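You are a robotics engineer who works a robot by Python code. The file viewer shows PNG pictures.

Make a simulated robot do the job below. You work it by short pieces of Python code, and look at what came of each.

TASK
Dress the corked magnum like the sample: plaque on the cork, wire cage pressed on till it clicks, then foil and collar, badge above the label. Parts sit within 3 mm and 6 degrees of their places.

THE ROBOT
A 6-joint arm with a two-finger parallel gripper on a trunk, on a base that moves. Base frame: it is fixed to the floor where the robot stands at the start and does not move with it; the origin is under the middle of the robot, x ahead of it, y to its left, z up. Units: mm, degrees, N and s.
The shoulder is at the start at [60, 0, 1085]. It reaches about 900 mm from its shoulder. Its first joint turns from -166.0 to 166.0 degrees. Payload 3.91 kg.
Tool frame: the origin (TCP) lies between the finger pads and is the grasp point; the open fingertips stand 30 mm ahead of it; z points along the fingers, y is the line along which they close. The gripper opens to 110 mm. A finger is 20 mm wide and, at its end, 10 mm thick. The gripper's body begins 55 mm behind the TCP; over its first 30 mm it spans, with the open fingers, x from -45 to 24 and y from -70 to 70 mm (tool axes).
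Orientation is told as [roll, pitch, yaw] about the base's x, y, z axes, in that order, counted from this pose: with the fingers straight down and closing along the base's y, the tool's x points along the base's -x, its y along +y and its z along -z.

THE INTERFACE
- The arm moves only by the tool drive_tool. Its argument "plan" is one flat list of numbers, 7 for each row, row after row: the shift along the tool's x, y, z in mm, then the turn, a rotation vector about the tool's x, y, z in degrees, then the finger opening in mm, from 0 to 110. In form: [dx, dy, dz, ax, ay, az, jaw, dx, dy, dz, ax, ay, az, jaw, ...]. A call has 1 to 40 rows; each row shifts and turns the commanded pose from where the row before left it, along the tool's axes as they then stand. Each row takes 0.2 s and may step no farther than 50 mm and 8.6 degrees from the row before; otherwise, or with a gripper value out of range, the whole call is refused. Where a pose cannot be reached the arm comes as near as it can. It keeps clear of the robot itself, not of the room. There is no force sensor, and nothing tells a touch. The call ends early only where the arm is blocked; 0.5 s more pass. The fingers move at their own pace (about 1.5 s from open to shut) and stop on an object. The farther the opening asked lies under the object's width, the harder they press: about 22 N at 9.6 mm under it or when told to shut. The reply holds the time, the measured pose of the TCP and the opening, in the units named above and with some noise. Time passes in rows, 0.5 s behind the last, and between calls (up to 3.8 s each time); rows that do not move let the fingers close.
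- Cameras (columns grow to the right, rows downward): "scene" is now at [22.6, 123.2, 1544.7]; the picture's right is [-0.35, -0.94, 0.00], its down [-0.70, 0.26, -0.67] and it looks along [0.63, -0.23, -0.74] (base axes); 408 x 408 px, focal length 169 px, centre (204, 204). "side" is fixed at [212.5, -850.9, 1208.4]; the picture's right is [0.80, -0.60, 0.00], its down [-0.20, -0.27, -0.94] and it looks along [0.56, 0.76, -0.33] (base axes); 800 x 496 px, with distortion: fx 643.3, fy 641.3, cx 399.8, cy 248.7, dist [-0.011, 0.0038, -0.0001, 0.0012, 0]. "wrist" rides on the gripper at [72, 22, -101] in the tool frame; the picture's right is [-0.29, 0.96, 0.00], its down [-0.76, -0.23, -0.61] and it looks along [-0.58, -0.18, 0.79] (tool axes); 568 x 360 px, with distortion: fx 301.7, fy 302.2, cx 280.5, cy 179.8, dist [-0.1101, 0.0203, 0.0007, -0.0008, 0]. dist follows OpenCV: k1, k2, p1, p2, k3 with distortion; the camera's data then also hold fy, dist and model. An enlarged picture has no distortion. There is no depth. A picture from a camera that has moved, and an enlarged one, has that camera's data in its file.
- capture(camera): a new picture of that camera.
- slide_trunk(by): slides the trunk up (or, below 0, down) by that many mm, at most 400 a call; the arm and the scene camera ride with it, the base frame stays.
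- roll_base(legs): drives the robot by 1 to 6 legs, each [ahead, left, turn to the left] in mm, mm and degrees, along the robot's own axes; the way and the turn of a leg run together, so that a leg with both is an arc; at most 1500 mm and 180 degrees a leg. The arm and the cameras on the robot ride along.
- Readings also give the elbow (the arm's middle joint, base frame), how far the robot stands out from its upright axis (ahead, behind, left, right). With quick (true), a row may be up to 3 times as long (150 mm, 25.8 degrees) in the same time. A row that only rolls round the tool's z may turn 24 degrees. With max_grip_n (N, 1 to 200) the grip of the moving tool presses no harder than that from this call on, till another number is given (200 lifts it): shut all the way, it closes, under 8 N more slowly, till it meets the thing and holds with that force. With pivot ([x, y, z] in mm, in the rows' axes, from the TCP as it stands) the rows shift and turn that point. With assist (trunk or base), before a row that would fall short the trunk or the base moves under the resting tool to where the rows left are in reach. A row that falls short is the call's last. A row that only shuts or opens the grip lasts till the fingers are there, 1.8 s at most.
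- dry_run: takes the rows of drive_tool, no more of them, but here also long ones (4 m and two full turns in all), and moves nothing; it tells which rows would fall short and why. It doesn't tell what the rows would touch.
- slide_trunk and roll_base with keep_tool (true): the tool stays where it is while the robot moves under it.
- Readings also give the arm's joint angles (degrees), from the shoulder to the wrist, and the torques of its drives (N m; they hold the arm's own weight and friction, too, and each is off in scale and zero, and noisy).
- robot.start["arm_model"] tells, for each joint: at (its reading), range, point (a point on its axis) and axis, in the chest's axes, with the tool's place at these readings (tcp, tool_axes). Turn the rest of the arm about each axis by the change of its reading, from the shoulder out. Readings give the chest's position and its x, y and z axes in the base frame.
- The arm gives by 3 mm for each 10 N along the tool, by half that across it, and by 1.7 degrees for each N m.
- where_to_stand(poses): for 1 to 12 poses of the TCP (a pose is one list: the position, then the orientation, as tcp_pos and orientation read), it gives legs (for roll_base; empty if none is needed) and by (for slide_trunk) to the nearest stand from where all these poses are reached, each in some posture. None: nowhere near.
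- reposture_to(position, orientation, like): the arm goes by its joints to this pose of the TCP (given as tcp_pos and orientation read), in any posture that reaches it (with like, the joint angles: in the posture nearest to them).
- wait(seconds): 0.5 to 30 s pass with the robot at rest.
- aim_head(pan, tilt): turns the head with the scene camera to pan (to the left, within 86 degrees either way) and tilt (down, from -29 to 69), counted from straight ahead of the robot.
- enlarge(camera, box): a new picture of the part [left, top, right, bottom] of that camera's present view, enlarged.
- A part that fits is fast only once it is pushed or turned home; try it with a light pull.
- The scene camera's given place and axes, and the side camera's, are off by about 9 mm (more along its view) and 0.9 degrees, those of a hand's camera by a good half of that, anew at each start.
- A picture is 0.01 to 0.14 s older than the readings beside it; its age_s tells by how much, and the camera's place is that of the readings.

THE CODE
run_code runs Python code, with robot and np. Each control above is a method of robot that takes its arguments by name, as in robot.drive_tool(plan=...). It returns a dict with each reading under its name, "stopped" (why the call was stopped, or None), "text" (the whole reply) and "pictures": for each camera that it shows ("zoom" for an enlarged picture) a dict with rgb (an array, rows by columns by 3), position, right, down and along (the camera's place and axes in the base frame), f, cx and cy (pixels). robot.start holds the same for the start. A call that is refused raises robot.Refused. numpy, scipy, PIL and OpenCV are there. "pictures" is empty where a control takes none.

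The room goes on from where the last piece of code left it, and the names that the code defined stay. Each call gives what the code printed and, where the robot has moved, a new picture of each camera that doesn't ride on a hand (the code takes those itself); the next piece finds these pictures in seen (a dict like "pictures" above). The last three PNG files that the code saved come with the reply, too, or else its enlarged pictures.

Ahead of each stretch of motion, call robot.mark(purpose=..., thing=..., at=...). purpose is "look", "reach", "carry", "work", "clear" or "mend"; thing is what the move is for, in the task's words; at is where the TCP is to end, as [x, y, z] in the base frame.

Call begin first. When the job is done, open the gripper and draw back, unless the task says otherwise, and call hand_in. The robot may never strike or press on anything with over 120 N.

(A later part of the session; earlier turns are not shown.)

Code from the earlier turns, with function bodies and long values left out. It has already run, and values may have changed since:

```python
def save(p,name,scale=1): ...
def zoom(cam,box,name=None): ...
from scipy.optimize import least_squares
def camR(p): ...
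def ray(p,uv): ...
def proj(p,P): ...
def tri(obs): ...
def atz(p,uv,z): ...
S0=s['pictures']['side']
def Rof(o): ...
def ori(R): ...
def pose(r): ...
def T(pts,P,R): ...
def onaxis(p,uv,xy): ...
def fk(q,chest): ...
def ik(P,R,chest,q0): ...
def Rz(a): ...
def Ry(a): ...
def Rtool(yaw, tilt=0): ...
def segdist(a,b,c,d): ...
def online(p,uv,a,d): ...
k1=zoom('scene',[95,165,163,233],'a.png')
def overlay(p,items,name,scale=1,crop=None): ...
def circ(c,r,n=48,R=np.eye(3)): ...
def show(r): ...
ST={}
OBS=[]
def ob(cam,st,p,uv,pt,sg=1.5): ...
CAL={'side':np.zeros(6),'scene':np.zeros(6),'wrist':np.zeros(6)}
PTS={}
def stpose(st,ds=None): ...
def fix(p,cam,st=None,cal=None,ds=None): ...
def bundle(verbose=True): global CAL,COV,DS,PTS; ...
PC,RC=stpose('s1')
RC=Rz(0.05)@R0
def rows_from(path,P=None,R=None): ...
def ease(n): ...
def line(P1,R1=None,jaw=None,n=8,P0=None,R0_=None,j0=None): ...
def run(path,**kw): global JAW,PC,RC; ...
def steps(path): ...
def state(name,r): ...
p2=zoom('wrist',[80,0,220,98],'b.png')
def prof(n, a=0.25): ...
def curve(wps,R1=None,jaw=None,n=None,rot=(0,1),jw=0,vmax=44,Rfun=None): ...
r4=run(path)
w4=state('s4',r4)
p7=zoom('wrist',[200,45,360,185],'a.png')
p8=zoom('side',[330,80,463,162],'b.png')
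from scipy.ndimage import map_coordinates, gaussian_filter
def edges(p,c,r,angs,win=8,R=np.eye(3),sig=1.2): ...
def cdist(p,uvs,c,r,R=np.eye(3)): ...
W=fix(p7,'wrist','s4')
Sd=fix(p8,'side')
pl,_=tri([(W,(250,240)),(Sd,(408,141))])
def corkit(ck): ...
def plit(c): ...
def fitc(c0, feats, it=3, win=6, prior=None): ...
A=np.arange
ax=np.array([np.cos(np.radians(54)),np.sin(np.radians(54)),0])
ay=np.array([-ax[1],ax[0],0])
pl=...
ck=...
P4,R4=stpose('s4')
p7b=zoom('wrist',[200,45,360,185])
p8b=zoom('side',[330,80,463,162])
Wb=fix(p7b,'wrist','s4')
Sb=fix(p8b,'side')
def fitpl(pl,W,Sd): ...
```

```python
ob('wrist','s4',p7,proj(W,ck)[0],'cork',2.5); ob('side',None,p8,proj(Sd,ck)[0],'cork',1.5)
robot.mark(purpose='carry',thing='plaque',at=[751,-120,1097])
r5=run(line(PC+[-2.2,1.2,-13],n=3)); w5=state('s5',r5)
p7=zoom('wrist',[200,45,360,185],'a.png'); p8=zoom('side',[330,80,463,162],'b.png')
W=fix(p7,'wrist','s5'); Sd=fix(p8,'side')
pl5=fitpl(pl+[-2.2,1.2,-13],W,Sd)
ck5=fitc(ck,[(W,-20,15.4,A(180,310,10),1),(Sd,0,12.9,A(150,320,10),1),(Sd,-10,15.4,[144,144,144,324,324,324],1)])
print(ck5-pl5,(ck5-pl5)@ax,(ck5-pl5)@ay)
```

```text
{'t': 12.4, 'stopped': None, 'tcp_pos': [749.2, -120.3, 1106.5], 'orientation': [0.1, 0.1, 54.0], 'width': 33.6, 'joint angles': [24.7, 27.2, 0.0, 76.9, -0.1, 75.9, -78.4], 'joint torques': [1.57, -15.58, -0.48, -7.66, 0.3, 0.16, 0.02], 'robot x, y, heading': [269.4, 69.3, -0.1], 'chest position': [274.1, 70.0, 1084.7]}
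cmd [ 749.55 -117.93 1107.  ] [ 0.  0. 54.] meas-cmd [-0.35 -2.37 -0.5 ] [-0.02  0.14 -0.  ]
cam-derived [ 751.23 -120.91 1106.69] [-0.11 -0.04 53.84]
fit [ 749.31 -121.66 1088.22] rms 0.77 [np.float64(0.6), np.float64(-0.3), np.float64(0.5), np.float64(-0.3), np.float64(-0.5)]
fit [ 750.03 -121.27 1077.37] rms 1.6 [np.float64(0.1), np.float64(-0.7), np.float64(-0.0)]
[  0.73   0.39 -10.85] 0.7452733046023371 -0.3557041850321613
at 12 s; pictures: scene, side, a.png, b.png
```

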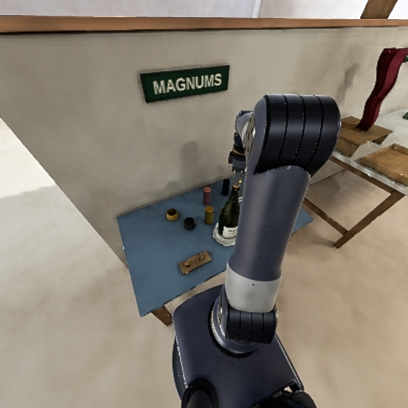

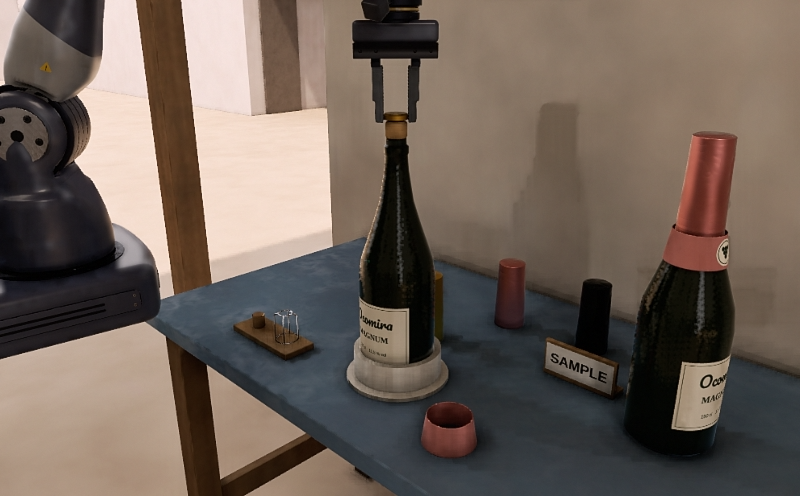

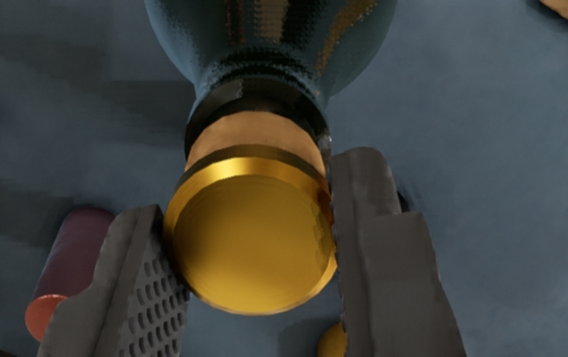

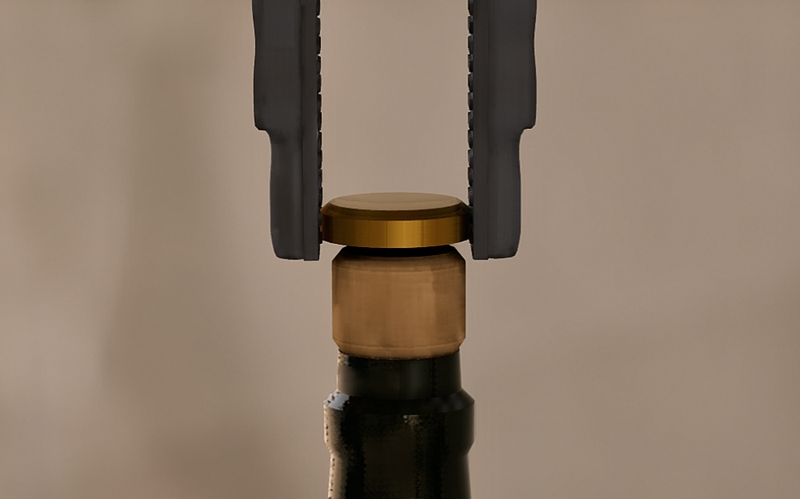

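```python
robot.mark(purpose='carry',thing='plaque',at=[751,-120,1097])
r6=run(line(PC+[0.7,0.15,-9.6],n=4)); w6=state('s6',r6)
p7=zoom('wrist',[200,45,360,185],'a.png'); p8=zoom('side',[330,80,463,162],'b.png')
W=fix(p7,'wrist','s6'); Sd=fix(p8,'side')
pl6=fitpl(pl5+[0.7,0.15,-9],W,Sd); print(pl6-ck)
```

```text
{'t': 13.4, 'stopped': None, 'tcp_pos': [750.8, -119.6, 1097.5], 'orientation': [0.0, 0.2, 54.0], 'width': 33.6, 'joint angles': [24.5, 27.6, 0.0, 77.7, -0.3, 74.6, -78.2], 'joint torques': [0.2, -15.16, 0.21, -7.43, 0.64, 0.18, 0.07], 'robot x, y, heading': [269.4, 69.3, -0.1], 'chest position': [272.9, 71.1, 1084.1]}
cmd [ 750.25 -117.78 1097.4 ] [ 0.  0. 54.] meas-cmd [ 0.55 -1.82  0.1 ] [-0.16  0.12  0.  ]
cam-derived [ 751.27 -118.64 1098.62] [-0.08  0.08 53.85]
fit [ 750.15 -120.23 1079.68] rms 0.72 [np.float64(0.5), np.float64(-0.2), np.float64(0.6), np.float64(-0.3), np.float64(-0.5)]
[0.03 1.05 2.28]
at 13 s; pictures: scene, side, a.png, b.png
```

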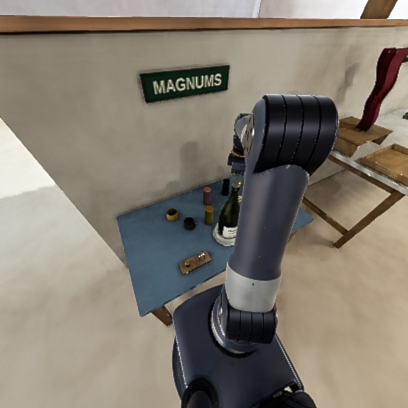

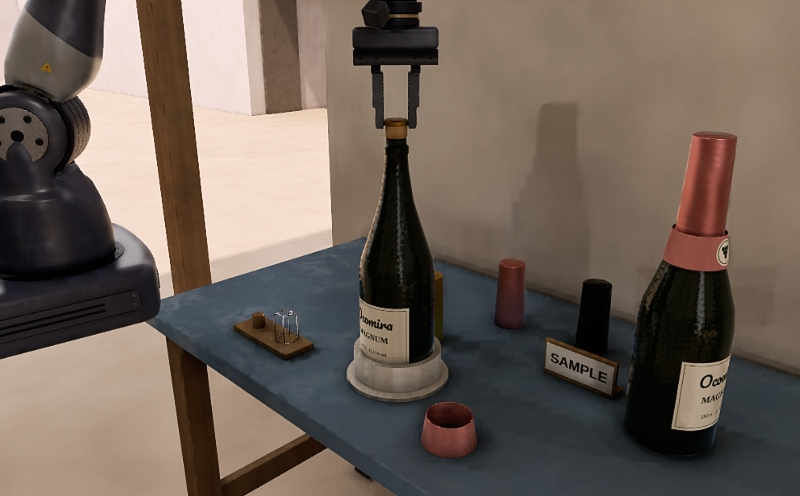

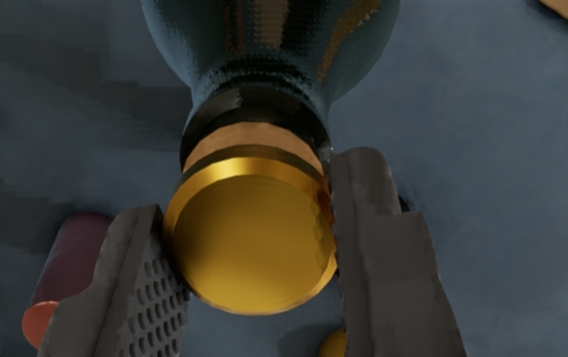

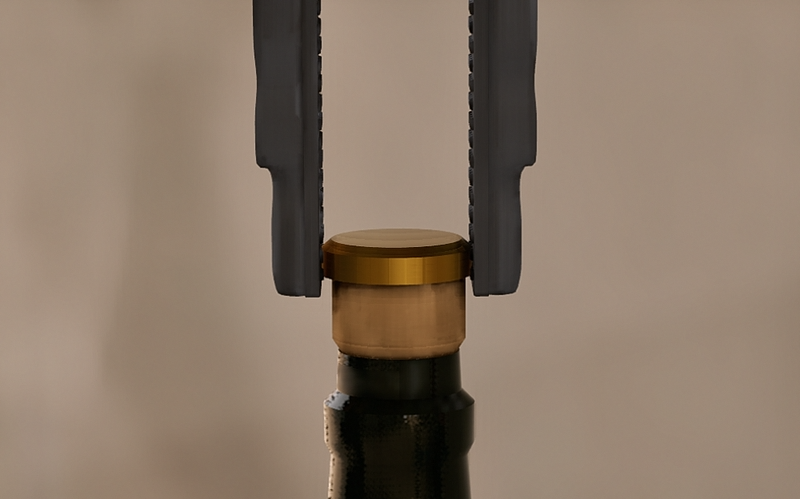

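```python
Wc=fix(p2,'wrist','s2')
lg=np.array([atz(Wc,uv,691.5) for uv in ((277,38),(420,128),(368,254),(232,177))]); print(lg,lg.mean(0),np.degrees(np.arctan2(*(lg-lg.mean(0))[:,[1,0]].T)))
lt=np.array([atz(Wc,uv,739.3) for uv in ((178,140),(293,207),(262,297),(149,242))]); print(lt.mean(0),np.degrees(np.arctan2(*(lt-lt.mean(0))[:,[1,0]].T)))
a=np.degrees(np.arctan2(*(lg-lg.mean(0))[:,[1,0]].T))%90; yawc=float(a.mean()); print(yawc)
robot.mark(purpose='clear',thing='plaque',at=[750,-118,1125])
r=run([(PC,RC,58)])
path=curve([[749,-116,1122],[712,-30,1128],[672,50,1010],[657,71.5,850],[656.4,71.9,785]],Rtool(yawc)); print(steps(path))
print(np.array([np.r_[p,np.linalg.norm(p[:2]-ck[:2])] for p,_,_ in path]).round(0))
p8=zoom('side',[330,80,463,162],'b.png')
```

```text
[[644.37  57.86 691.5 ]
 [641.96  84.69 691.5 ]
 [669.48  86.91 691.5 ]
 [672.06  59.85 691.5 ]] [656.97  72.33 691.5 ] [-131.05  140.53   49.37  -39.59]
[656.7   72.42 739.3 ] [-130.15  139.37   52.09  -39.41]
49.815017085244676
{'t': 14.2, 'stopped': None, 'tcp_pos': [750.4, -118.7, 1097.2], 'orientation': [0.0, 0.3, 53.9], 'width': 58.3, 'joint angles': [24.4, 27.6, 0.0, 77.8, -0.3, 74.5, -78.2], 'joint torques': [1.33, -15.45, -0.07, -7.63, 0.25, 0.16, 0.02], 'robot x, y, heading': [269.4, 69.3, -0.1], 'chest position': [273.0, 71.3, 1084.0]}
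cmd [ 750.25 -117.78 1097.4 ] [ 0.  0. 54.] meas-cmd [ 0.15 -0.92 -0.2 ] [-0.24  0.18 -0.1 ]
(14, np.float64(43.6), np.float64(0.5))
[[ 750. -118. 1107.    4.]
 [ 744. -105. 1125.   17.]
 [ 729.  -69. 1127.   56.]
 [ 712.  -29. 1128.  100.]
 [ 696.    4. 1107.  137.]
 [ 685.   27. 1071.  162.]
 [ 676.   43. 1032.  181.]
 [ 669.   55.  990.  194.]
 [ 664.   63.  948.  203.]
 [ 660.   68.  905.  210.]
 [ 657.   71.  861.  214.]
 [ 657.   72.  822.  214.]
 [ 656.   72.  795.  215.]
 [ 656.   72.  785.  215.]]
at 14 s; pictures: scene, side, b.png
```

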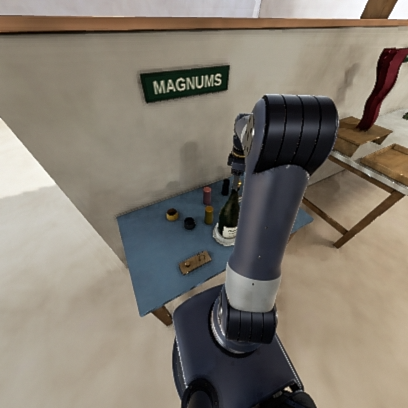

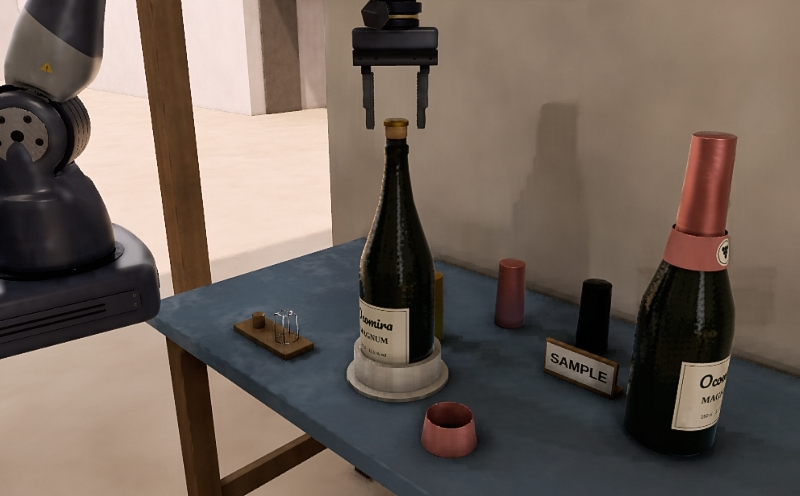

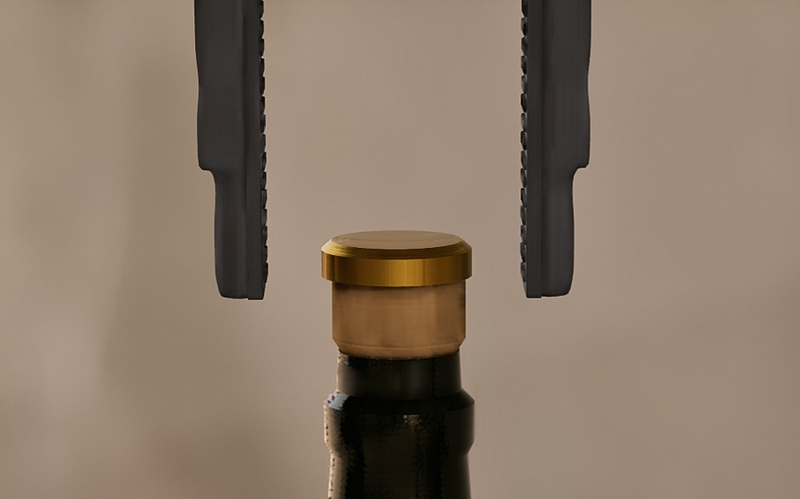

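```python
path=curve([[750,-117.5,1120],[735,-82,1140],[700,0,1110],[672,52,1000],[657.3,71.5,850],[656.7,72.2,785]],Rtool(yawc)); print(steps(path))
print(np.array([np.r_[p,np.linalg.norm(p[:2]-ck[:2])] for p,_,_ in path])[:5].round(0))
robot.mark(purpose='reach',thing='wire cage',at=[657,72,729])
r7=run(path); w7=state('s7',r7)
c1=zoom('wrist',[190,40,370,180],'a.png'); c2=zoom('side',[220,275,353,357],'b.png'); c3=zoom('side',[330,80,463,162],'c.png')
```

```text
(15, np.float64(41.2), np.float64(0.4))
[[ 750. -118. 1106.    4.]
 [ 748. -112. 1128.    9.]
 [ 735.  -82. 1140.   42.]
 [ 719.  -45. 1133.   83.]
 [ 705.  -10. 1117.  120.]]
{'t': 17.6, 'stopped': None, 'tcp_pos': [657.9, 70.8, 785.7], 'orientation': [0.0, 0.0, 49.8], 'width': 58.3, 'joint angles': [0.1, 53.8, 0.0, 112.7, -0.2, 13.6, -49.8], 'joint torques': [0.7, -17.06, -0.08, -1.39, 0.16, 0.15, 0.04], 'robot x, y, heading': [269.4, 69.3, -0.1], 'chest position': [273.7, 71.0, 1084.3]}
cmd [656.7  72.2 785. ] [ 0.    0.   49.82] meas-cmd [ 1.2 -1.4  0.7] [ 0.    0.   -0.02]
cam-derived [658.73  71.32 785.55] [ 0.1   0.02 49.92]
at 18 s; pictures: scene, side, a.png, b.png, c.png
```

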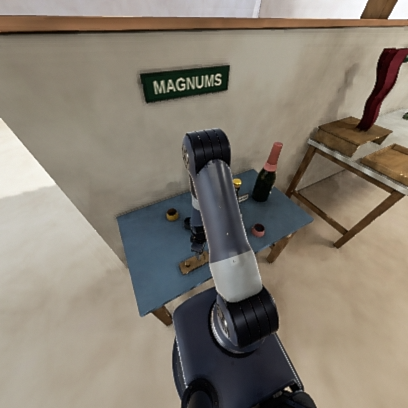

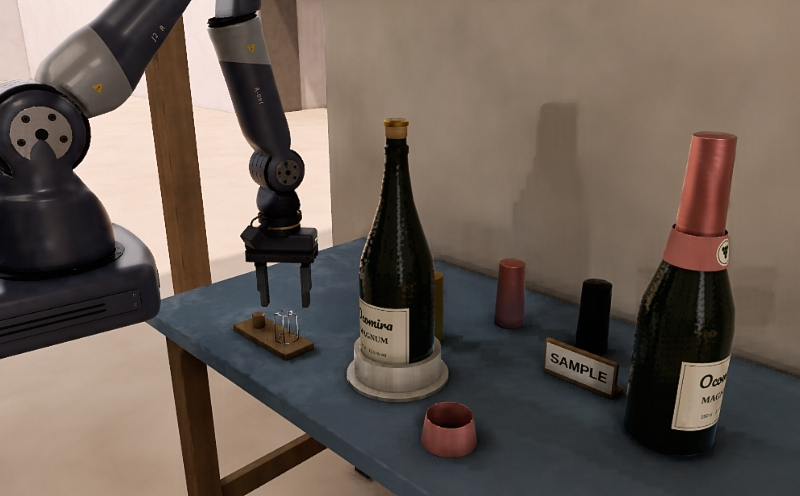

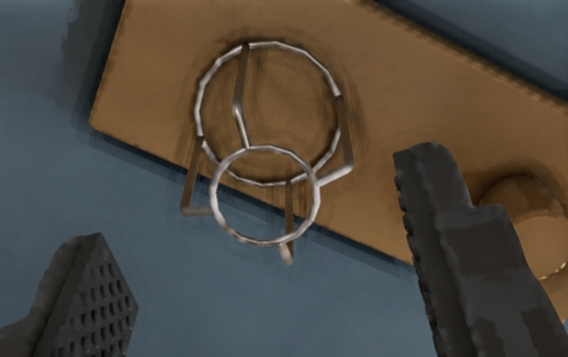

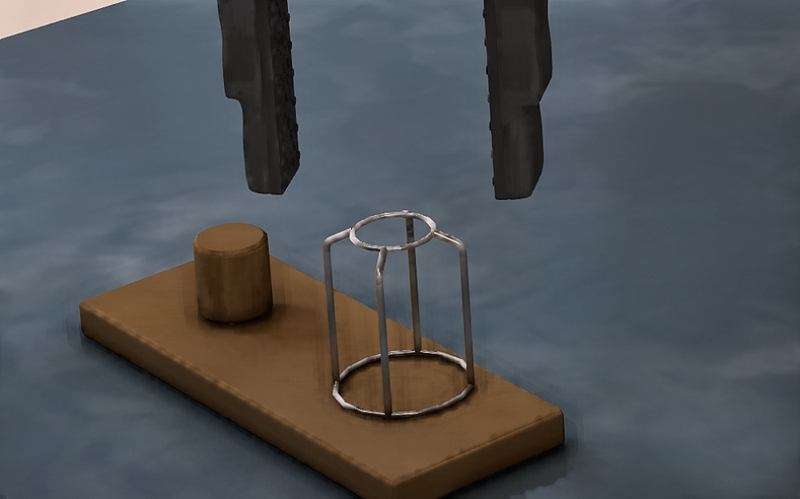

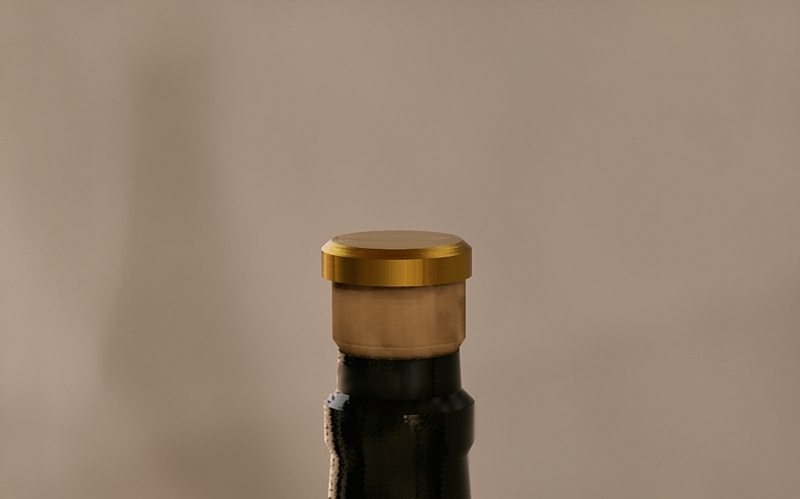

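```python
ob('wrist','s7',c1,(264.5,195.5),'cagetop',2); ob('wrist','s7',c1,(269,113.5),'cagebot',2); ob('wrist','s7',c1,(89,126),'bFR',3)
ob('side','s7',c2,(283,195),(10,29.1,30),2.5); ob('side','s7',c2,(495,199),(10,-29.1,30),2.5)
ob('side','s6',p8,(263,300),(10,29.1,30),2.5); ob('side','s6',p8,(527,298),(10,-29.1,30),2.5); ST['s6b']=pose(r); OBS[-1]=(OBS[-1][0],'s6b')+OBS[-1][2:]; OBS[-2]=(OBS[-2][0],'s6b')+OBS[-2][2:]
ob('wrist','s4',w4,(373.5,39),'bFR',1); ob('wrist','s4',w4,(396,6),'bNR',1); ob('wrist','s4',w4,(439.5,85),'bFL',1); ob('wrist','s4',w4,(462,58),'bNL',1)
ob('wrist','s4',w4,(556,88),'tabFL',1); ob('scene',None,k1,(64,158),'tabFL',2); ob('side',None,S0,(366,238),'tabFL',1.5)
bundle()
P7,R7=stpose('s7'); print('tcp',P7,'cage in tool',R7.T@(PTS['cagetop']-P7),R7.T@(PTS['cagebot']-P7))
Wc=fix(c1,'wrist','s7')
for z,uvs in ((PTS['cagebot'][2],((246,45),(338,97),(289,184),(201,140))),(PTS['cagetop'][2],((246,147),(317,184),(283,243),(213,212)))):
    lg=np.array([atz(Wc,uv,z) for uv in uvs]); print(lg.mean(0),np.linalg.norm(lg-lg.mean(0),axis=1),np.degrees(np.arctan2(*(lg-lg.mean(0))[:,[1,0]].T))%90)
```

```text
side [-4.27 -1.98 13.13 -0.02 -0.28 -0.37] +- [2.64 2.51 1.83 0.14 0.15 0.1 ]
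scene [3.28 9.88 9.24 0.1  0.02 0.8 ] +- [3.43 4.07 2.29 0.25 0.2  0.15]
wrist [ 5.12  2.86 -0.29  0.71 -0.3   0.45] +- [0.37 0.38 0.52 0.11 0.11 0.12]
bFL [663.03 189.27 689.43] +- [0.82 0.85 0.81]
bFR [686.3   32.72 689.51] +- [0.64 0.59 0.76]
bNL [605.03 180.61 689.5 ] +- [0.68 0.88 0.79]
bNR [627.67  22.65 689.45] +- [0.78 0.82 0.76]
cagebot [655.81  71.45 692.34] +- [0.54 0.51 0.85]
cagetop [655.94  71.56 740.15] +- [0.53 0.49 0.76]
collar [ 701.37 -299.19  718.43] +- [1.11 0.95 1.16]
cork [ 750.51 -120.49 1076.88] +- [0.72 0.76 0.64]
goldtop [863.24 -49.65 803.38] +- [12.36  7.18 17.21]
labelTL [714.87 -73.35 821.38] +- [2.38 3.24 6.34]
plaque [639.1  145.08 717.67] +- [0.64 0.68 0.99]
tabFL [689.75 365.98 941.57] +- [39.19 26.98 71.24]
tabNL [503.36 394.92 679.54] +- [1.42 2.24 2.81]
rms 15.126300749475785 [('wrist', 's0', 'bNR', [-0.5, 2.7]), ('wrist', 's2', (-10, -30, 30), [1.7, 2.3]), ('wrist', 's4', 'tabFL', [-1.3, 144.2]), ('scene', None, 'tabFL', [2.0, 28.3]), ('side', None, 'tabFL', [-94.5, -48.6])]
tcp [658.21  71.22 785.23] cage in tool [ 1.21  1.91 45.08] [ 1.37  1.89 92.89]
[656.78  71.93 692.34] [19.59 19.2  19.53 19.36] [49.55 51.07 50.   51.22]
[656.48  71.81 740.15] [11.97 11.64 11.79 11.92] [51.55 49.32 52.92 50.26]
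at 18 s; pictures: none, as the robot has not moved
```

```python
OBS[:]=[o for o in OBS if not(isinstance(o[4],str) and o[4]=='tabFL')]; PTS.pop('tabFL'); ob('wrist','s4',w4,(556,88),'tabNL',1.5)
bundle(False); print(PTS['cagetop'],CAL)
Pg=PC+[-1.6,0.7,-55]
path=line(Pg,Rtool(50.3),52,n=5); path+=[(Pg,Rtool(50.3),52),(Pg,Rtool(50.3),0)]
robot.mark(purpose='reach',thing='wire cage',at=[657,72,730])
r8=run(path,max_grip_n=20); w8=state('s8',r8)
c1=zoom('wrist',[180,70,380,230],'a.png'); c2=zoom('side',[220,275,353,357],'b.png')
```

```text
[656.12  71.61 740.01] {'side': array([-5.16, -3.82, 13.21,  0.08, -0.33, -0.35]), 'scene': array([5.08, 8.1 , 6.94, 0.16, 0.12, 0.69]), 'wrist': array([ 5.07,  2.78, -0.32,  0.74, -0.33,  0.51])}
{'t': 20.3, 'stopped': None, 'tcp_pos': [654.7, 71.1, 728.9], 'orientation': [0.2, 0.4, 50.4], 'width': 40.5, 'joint angles': [0.0, 64.1, 0.0, 109.4, -1.5, 6.9, -48.9], 'joint torques': [0.49, -17.22, 0.0, -0.56, 0.24, 0.24, 0.06], 'robot x, y, heading': [269.4, 69.3, -0.1], 'chest position': [273.8, 71.0, 1084.3]}
cmd [655.1  72.9 730. ] [ 0.   0.  50.3] meas-cmd [-0.4 -1.8 -1.1] [-0.18  0.41  0.1 ]
cam-derived [655.72  71.57 728.37] [ 0.23  0.27 50.41]
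at 20 s; pictures: scene, side, a.png, b.png
```

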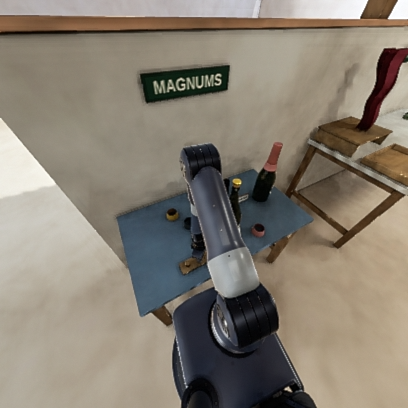

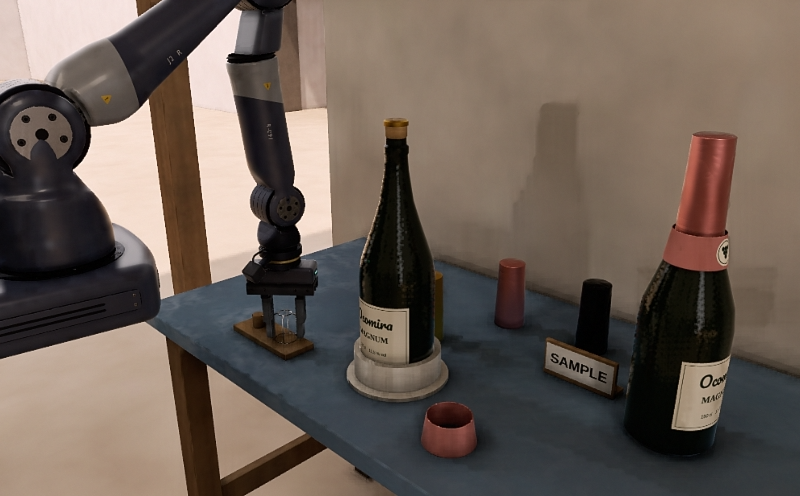

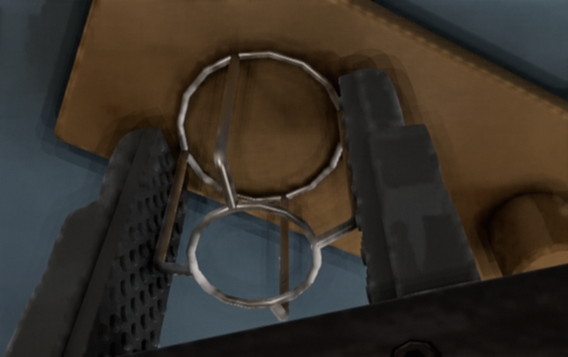

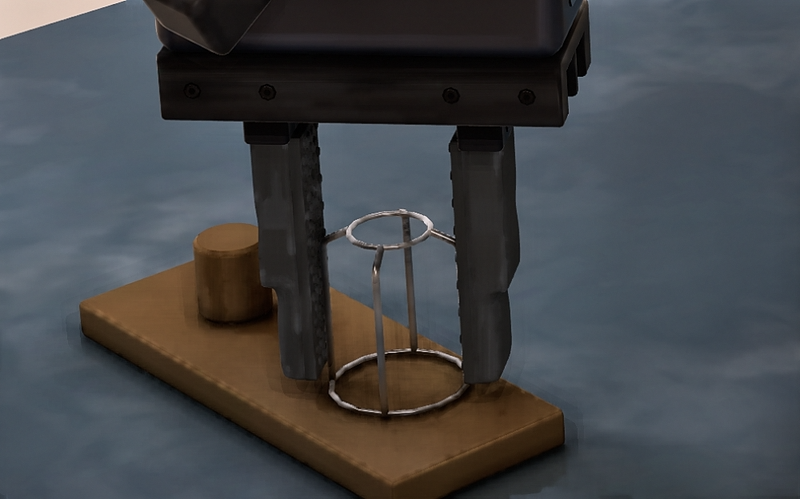

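```python
path=curve([[655.5,72,800],[672,45,1010],[712,-35,1137],[749.0,-118.4,1127]]); print(steps(path))
print(np.array([np.r_[p,np.linalg.norm(p[:2]-ck[:2])] for p,_,_ in path])[-8:].round(0))
robot.mark(purpose='carry',thing='wire cage',at=[750,-121,1127])
r9=run(path); w9=state('s9',r9)
c1=zoom('wrist',[180,50,380,230],'a.png'); c2=zoom('side',[330,70,463,152],'b.png'); c3=zoom('scene',[205,145,273,213],'c.png')
```

```text
(15, np.float64(43.7), np.float64(0.0))
[[ 673.   43. 1017.  182.]
 [ 680.   29. 1058.  166.]
 [ 690.   11. 1096.  145.]
 [ 702.  -15. 1129.  116.]
 [ 720.  -53. 1137.   75.]
 [ 735.  -87. 1134.   37.]
 [ 746. -110. 1129.   12.]
 [ 749. -118. 1127.    3.]]
{'t': 24.2, 'stopped': None, 'tcp_pos': [749.7, -120.1, 1126.5], 'orientation': [0.1, 0.1, 50.5], 'width': 40.5, 'joint angles': [24.6, 26.3, 0.0, 74.5, -0.1, 79.3, -75.0], 'joint torques': [0.52, -15.43, -0.25, -7.52, 0.23, 0.13, 0.08], 'robot x, y, heading': [269.4, 69.3, -0.1], 'chest position': [273.5, 70.5, 1084.3]}
cmd [ 749.  -118.4 1127. ] [ 0.   0.  50.3] meas-cmd [ 0.7 -1.7 -0.5] [-0.01  0.14  0.2 ]
cam-derived [ 751.09 -121.1  1127.16] [ 0.07  0.09 50.48]
at 24 s; pictures: scene, side, a.png, b.png, c.png
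```

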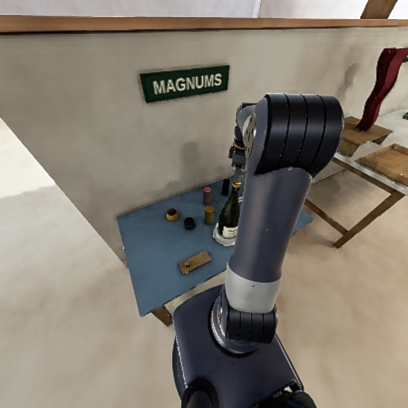

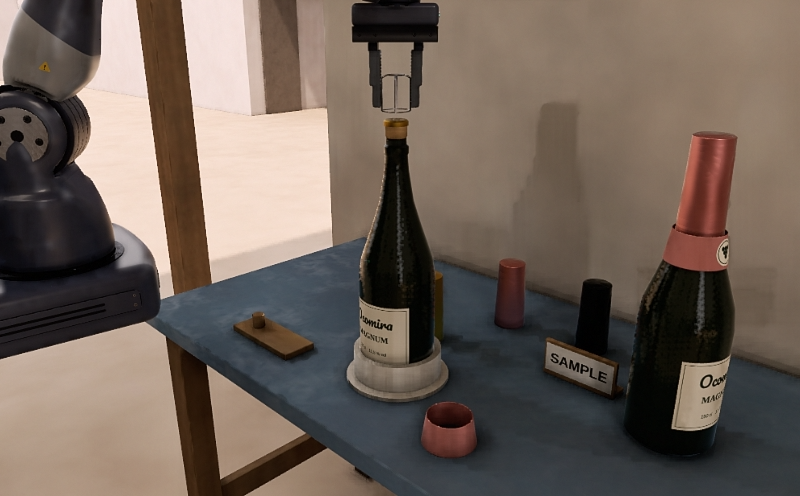

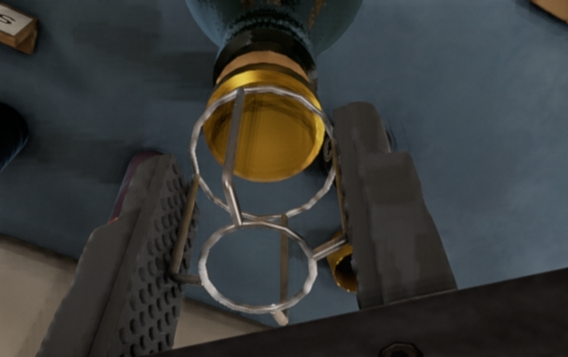

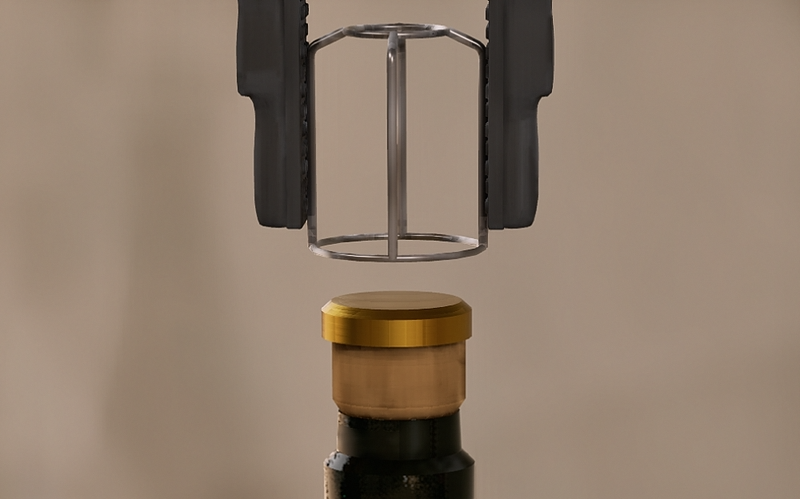

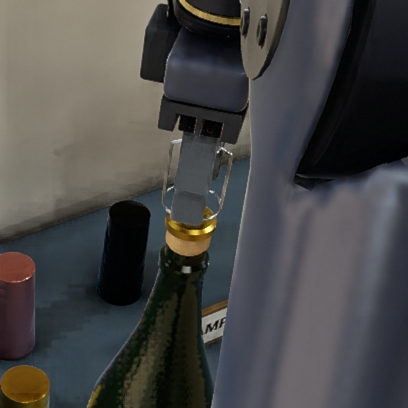

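```python
W=fix(c1,'wrist','s9'); Sd=fix(c2,'side')
def ringfit(c0,r,views,win=5,it=3):
    # thin bright ring: follow the brightest ridge
    c=np.array(c0,float)
    for k in range(it):
        E=[]
        for p,angs in views:
            im=gaussian_filter(np.asarray(p['rgb']).astype(float)[...,2],1.5); e=[]
            for a in np.radians(angs):
                X=lambda a:c+np.array([r*np.cos(a),r*np.sin(a),0]); u=proj(p,X(a))[0]; t=proj(p,X(a+.01))[0]-u; t/=np.linalg.norm(t); n=np.array([t[1],-t[0]])
                sv=np.arange(-win,win+.01,.25); xy=u+sv[:,None]*n; e.append(xy[np.argmax(map_coordinates(im,[xy[:,1],xy[:,0]],order=1))])
            E.append(np.array(e))
        o=least_squares(lambda x:np.concatenate([cdist(p,e,np.r_[x,c[2]],r) for (p,_),e in zip(views,E)]),c[:2],loss='soft_l1',diff_step=1e-5); c[:2]=o.x
    return c
cb,e1=tri([(W,(263,154)),(Sd,(398.5,247.5))]); ct,e2=tri([(W,(258,267)),(Sd,(397,31))]); print(cb,e1,ct,e2)
cb=ringfit(cb,19.6,[(W,A(0,360,10))]); ct=ringfit(ct,11.8,[(W,A(0,360,10))]); print(cb,ct)
pl9=fitc(ck+[0,0,2],[(W,-2,17.1,A(190,280,10),1),(W,-2,17.1,A(0,110,10),1),(Sd,0,14.9,A(-20,130,10),1),(Sd,-8,17.1,A(170,300,10),1),(Sd,-5,17.1,[144]*3+[324]*3,1)])
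ck9=fitc(ck,[(W,-20,15.4,A(180,300,10),1),(Sd,-20,15.4,A(190,280,10),.3),(Sd,-10,15.4,[144,144,144,324,324,324],1)])
for nm,x in (('plaque',pl9),('cork',ck9),('top ring',ct)): print(nm,x-cb,(x-cb)@ax,(x-cb)@ay)
overlay(W,[(circ(cb,19.6),'red'),(circ(ct,11.8),'red')]+plit(pl9),'a.png',3,(150,30,380,340))
```

```text
[ 750.16 -120.62 1091.26] [0.0, 0.0] [ 750.16 -120.27 1138.92] [0.1, 0.1]
[ 751.31 -119.25 1091.26] [ 750.62 -119.91 1138.92]
fit [ 749.62 -121.   1079.51] rms 0.86 [np.float64(0.1), np.float64(-0.0), np.float64(0.0), np.float64(-0.5), np.float64(0.7)]
fit [ 750.02 -120.96 1075.8 ] rms 1.12 [np.float64(-0.0), np.float64(-1.3), np.float64(-0.5)]
plaque [ -1.69  -1.74 -11.75] -2.4050100807930974 0.3421141512506107
cork [ -1.29  -1.71 -15.47] -2.1383588051802085 0.04144635591858122
top ring [-0.7  -0.66 47.66] -0.9410887890814609 0.17724788582119208
at 24 s; pictures: a.png
```

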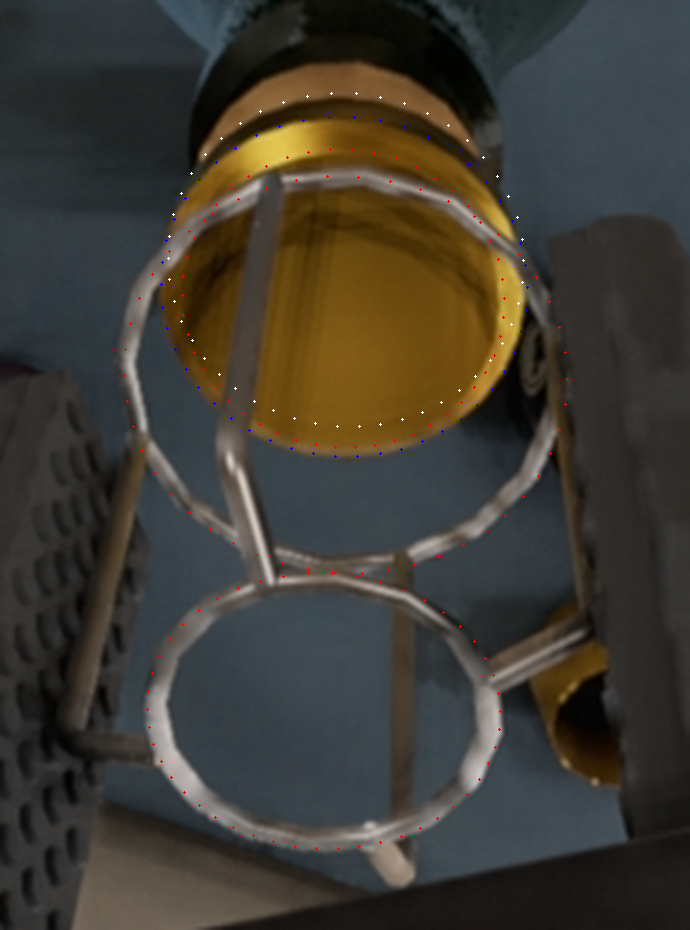

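```python
P0=PC.copy()
path=[(P0+[-0.6,-0.6,-2],RC,0),(P0+[-1,-1.1,-6],RC,0),(P0+[-1,-1.1,-10],RC,0),(P0+[-1,-1.1,-14],RC,0),(P0+[-1,-1.1,-19],RC,0),(P0+[-1,-1.1,-25],RC,0),(P0+[-1,-1.1,-31],RC,0),(P0+[-1,-1.1,-36],RC,0),(P0+[-1,-1.1,-38],RC,0)]
robot.mark(purpose='carry',thing='wire cage',at=[749,-121,1089])
r10=run(path); w10=state('s10',r10)
c1=zoom('wrist',[180,50,380,230],'a.png'); c2=zoom('side',[330,85,463,167],'b.png')
```

```text
{'t': 26.3, 'stopped': None, 'tcp_pos': [748.8, -118.6, 1090.3], 'orientation': [0.1, 0.1, 50.5], 'width': 40.5, 'joint angles': [24.6, 28.0, 0.0, 78.7, -0.1, 73.4, -75.0], 'joint torques': [0.91, -16.41, 0.21, -7.61, 0.22, 0.12, 0.06], 'robot x, y, heading': [269.4, 69.3, -0.1], 'chest position': [273.5, 70.5, 1084.3]}
cmd [ 748.  -119.5 1089. ] [ 0.   0.  50.3] meas-cmd [0.8 0.9 1.3] [-0.01  0.14  0.2 ]
cam-derived [ 750.68 -118.93 1088.98] [ 0.09  0.06 50.49]
at 26 s; pictures: scene, side, a.png, b.png
```

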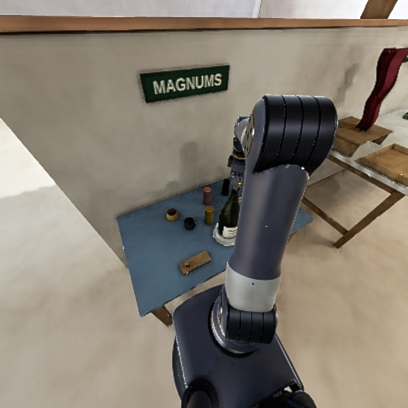

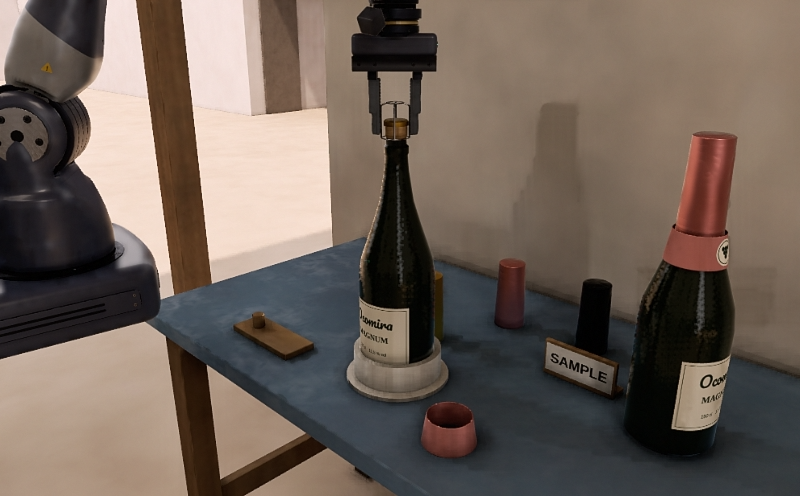

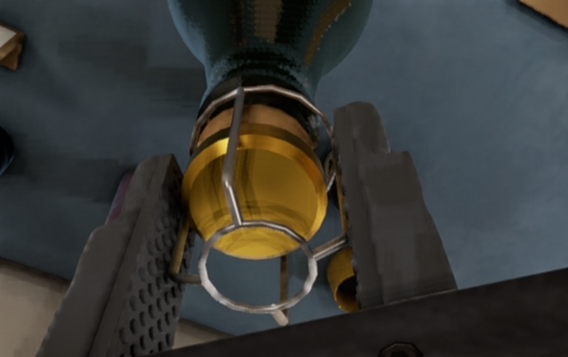

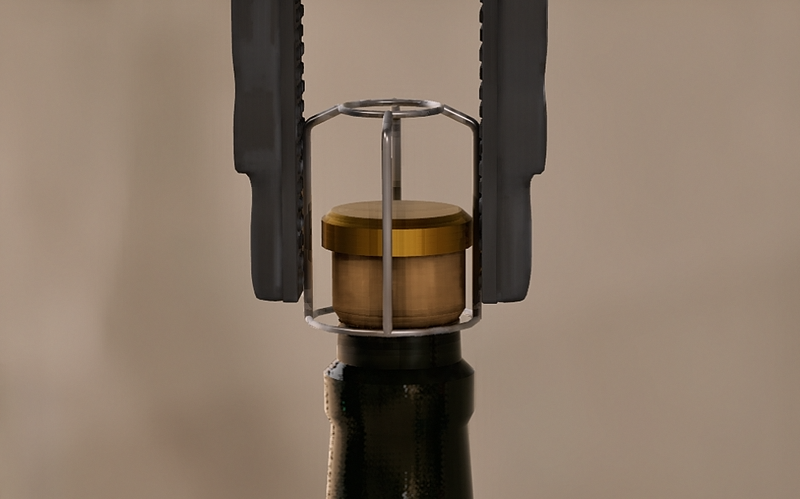

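```python
W=fix(c1,'wrist','s10'); Sd=fix(c2,'side')
pl10=fitc(pl9,[(W,-2,17.1,A(240,290,10),1),(W,-2,17.1,A(20,90,10),1),(W,-8,17.1,A(240,290,10),1),(Sd,0,14.9,A(-20,130,10),1),(Sd,-8,17.1,A(170,300,10),1),(Sd,-5,17.1,[144]*3+[324]*3,1)])
P9,R9=stpose('s9'); P10,R10=stpose('s10')
cbt=R9.T@(cb-0.6*ax-P9); cb10=P10+R10@cbt; print(cbt,cb10,(pl10-cb10)@ax,(pl10-cb10)@ay)
print([onaxis(Sd,uv,ck[:2]) for uv in ((391.5,107),(393,319),(397,210),(399,372),(399,415))])
overlay(W,[(circ(cb10,19.6),'red')]+plit(pl10),'a.png',3,(150,30,380,340))
```

```text
fit [ 750.14 -119.84 1079.28] rms 0.96 [np.float64(-0.2), np.float64(0.2), np.float64(0.4), np.float64(-0.0), np.float64(-0.3), np.float64(-1.5)]
[-1.08  0.06 35.56] [ 750.3  -117.89 1054.08] -1.6712751050835406 -1.0129255215759296
[(-1.9, 1102.5), (-1.9, 1054.4), (-0.8, 1079.3), (-0.6, 1042.1), (-0.6, 1032.1)]
at 26 s; pictures: a.png
```

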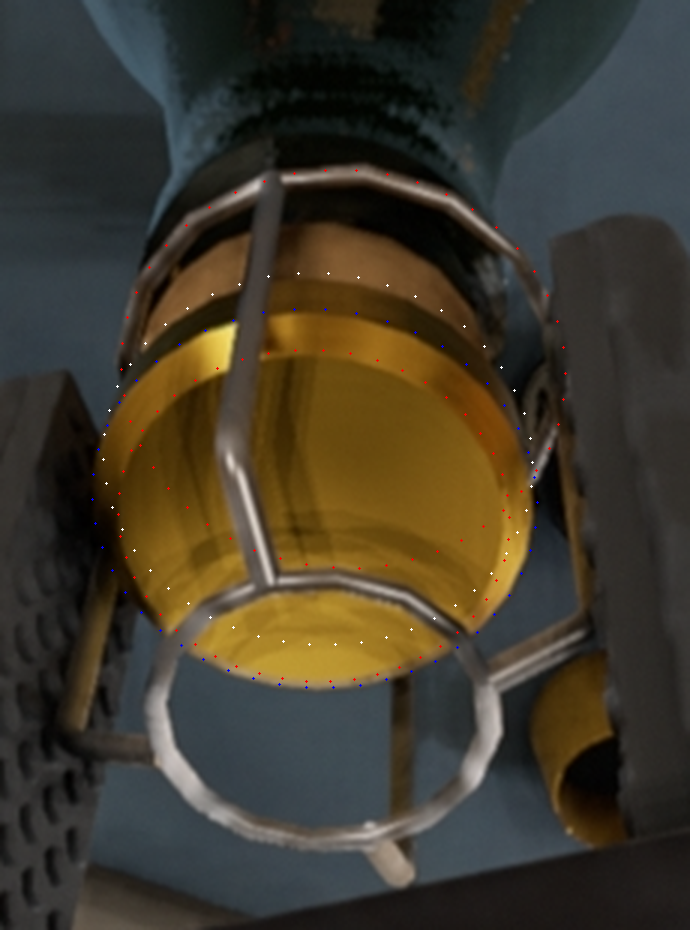

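```python
P0=PC.copy(); d=np.array([0.3,-1.5,0])
path=[(P0+d*min(1,(i+1)/2)+[0,0,-z],RC,0) for i,z in enumerate([2,6,11,16,20,23,26,28.5,30,30])]
robot.mark(purpose='work',thing='wire cage',at=[750,-121,1067])
r11=run(path); w11=state('s11',r11)
c1=zoom('wrist',[180,50,380,230],'a.png'); c2=zoom('side',[330,85,463,167],'b.png')
```

```text
{'t': 28.4, 'stopped': None, 'tcp_pos': [748.5, -121.1, 1066.9], 'orientation': [-0.1, 0.0, 50.5], 'width': 40.7, 'joint angles': [24.9, 29.6, 0.0, 80.6, -0.1, 69.6, -75.3], 'joint torques': [1.06, -7.54, -0.06, -1.88, 0.2, -0.05, 0.06], 'robot x, y, heading': [269.4, 69.3, -0.1], 'chest position': [273.6, 73.0, 1085.3]}
cmd [ 748.3 -121.  1059. ] [ 0.   0.  50.3] meas-cmd [ 0.2 -0.1  7.9] [-0.06 -0.08  0.2 ]
cam-derived [ 750.05 -121.35 1068.11] [-0.12 -0.13 50.54]
at 28 s; pictures: scene, side, a.png, b.png
```

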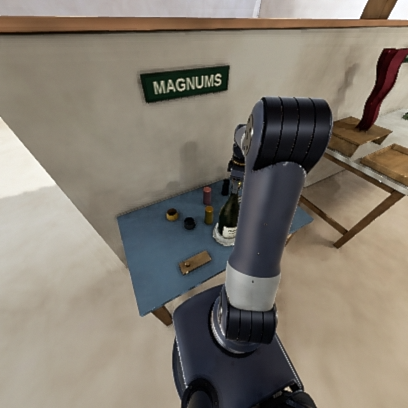

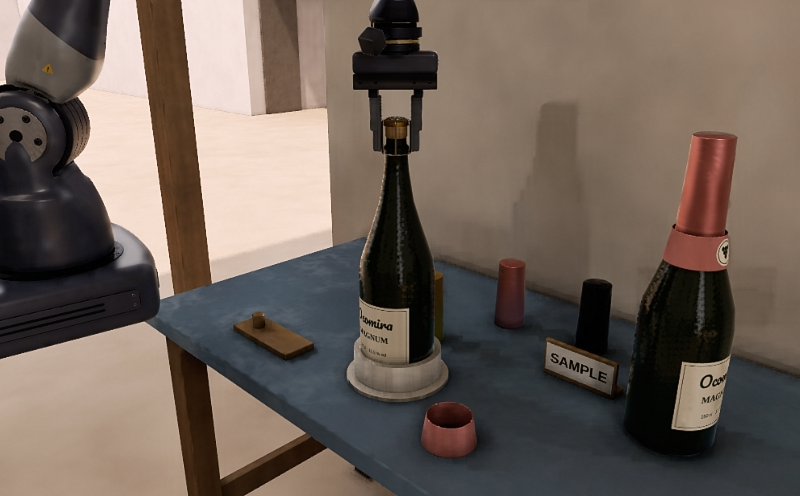

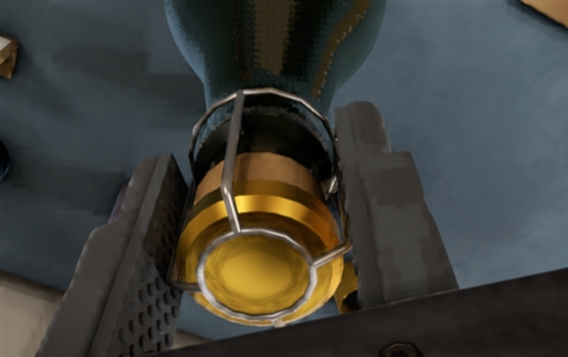

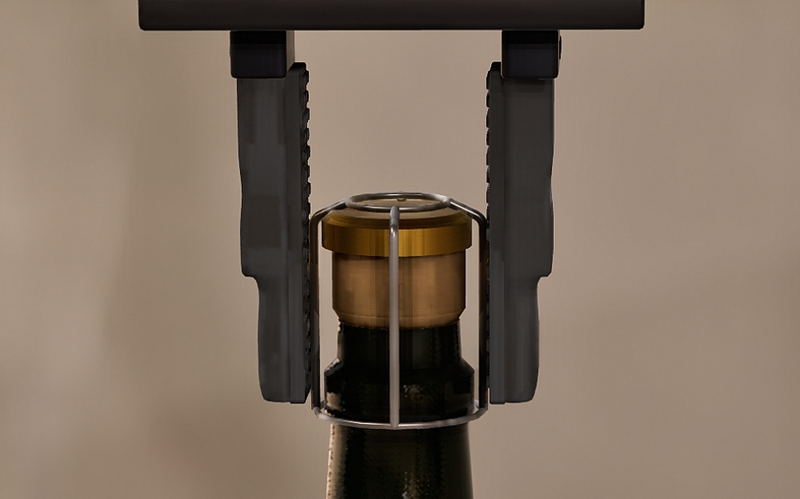

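```python
c2p=c2
robot.mark(purpose='work',thing='wire cage',at=[750,-121,1071])
r12=run(line(PC+[0,0,13],n=4)+[(PC+[0,0,13],RC,0)]); w12=state('s12',r12)
c2=zoom('side',[330,85,463,167],'b.png')
a=np.hstack([c2p['rgb'][150:470,220:580],c2['rgb'][150:470,220:580]]); save(a,'a.png',2)
```

```text
{'t': 29.5, 'stopped': None, 'tcp_pos': [749.4, -121.4, 1071.8], 'orientation': [-0.1, 0.1, 50.4], 'width': 40.7, 'joint angles': [24.9, 29.0, 0.0, 80.5, -0.2, 70.4, -75.2], 'joint torques': [0.52, -15.35, -0.46, -7.05, 0.23, 0.73, 0.05], 'robot x, y, heading': [269.4, 69.3, -0.1], 'chest position': [273.1, 71.6, 1084.8]}
cmd [ 748.3 -121.  1072. ] [ 0.   0.  50.3] meas-cmd [ 1.1 -0.4 -0.2] [-0.14 -0.01  0.1 ]
cam-derived [ 749.18 -122.   1072.26] [-0.07 -0.02 50.49]
at 30 s; pictures: scene, side, b.png, a.png
```

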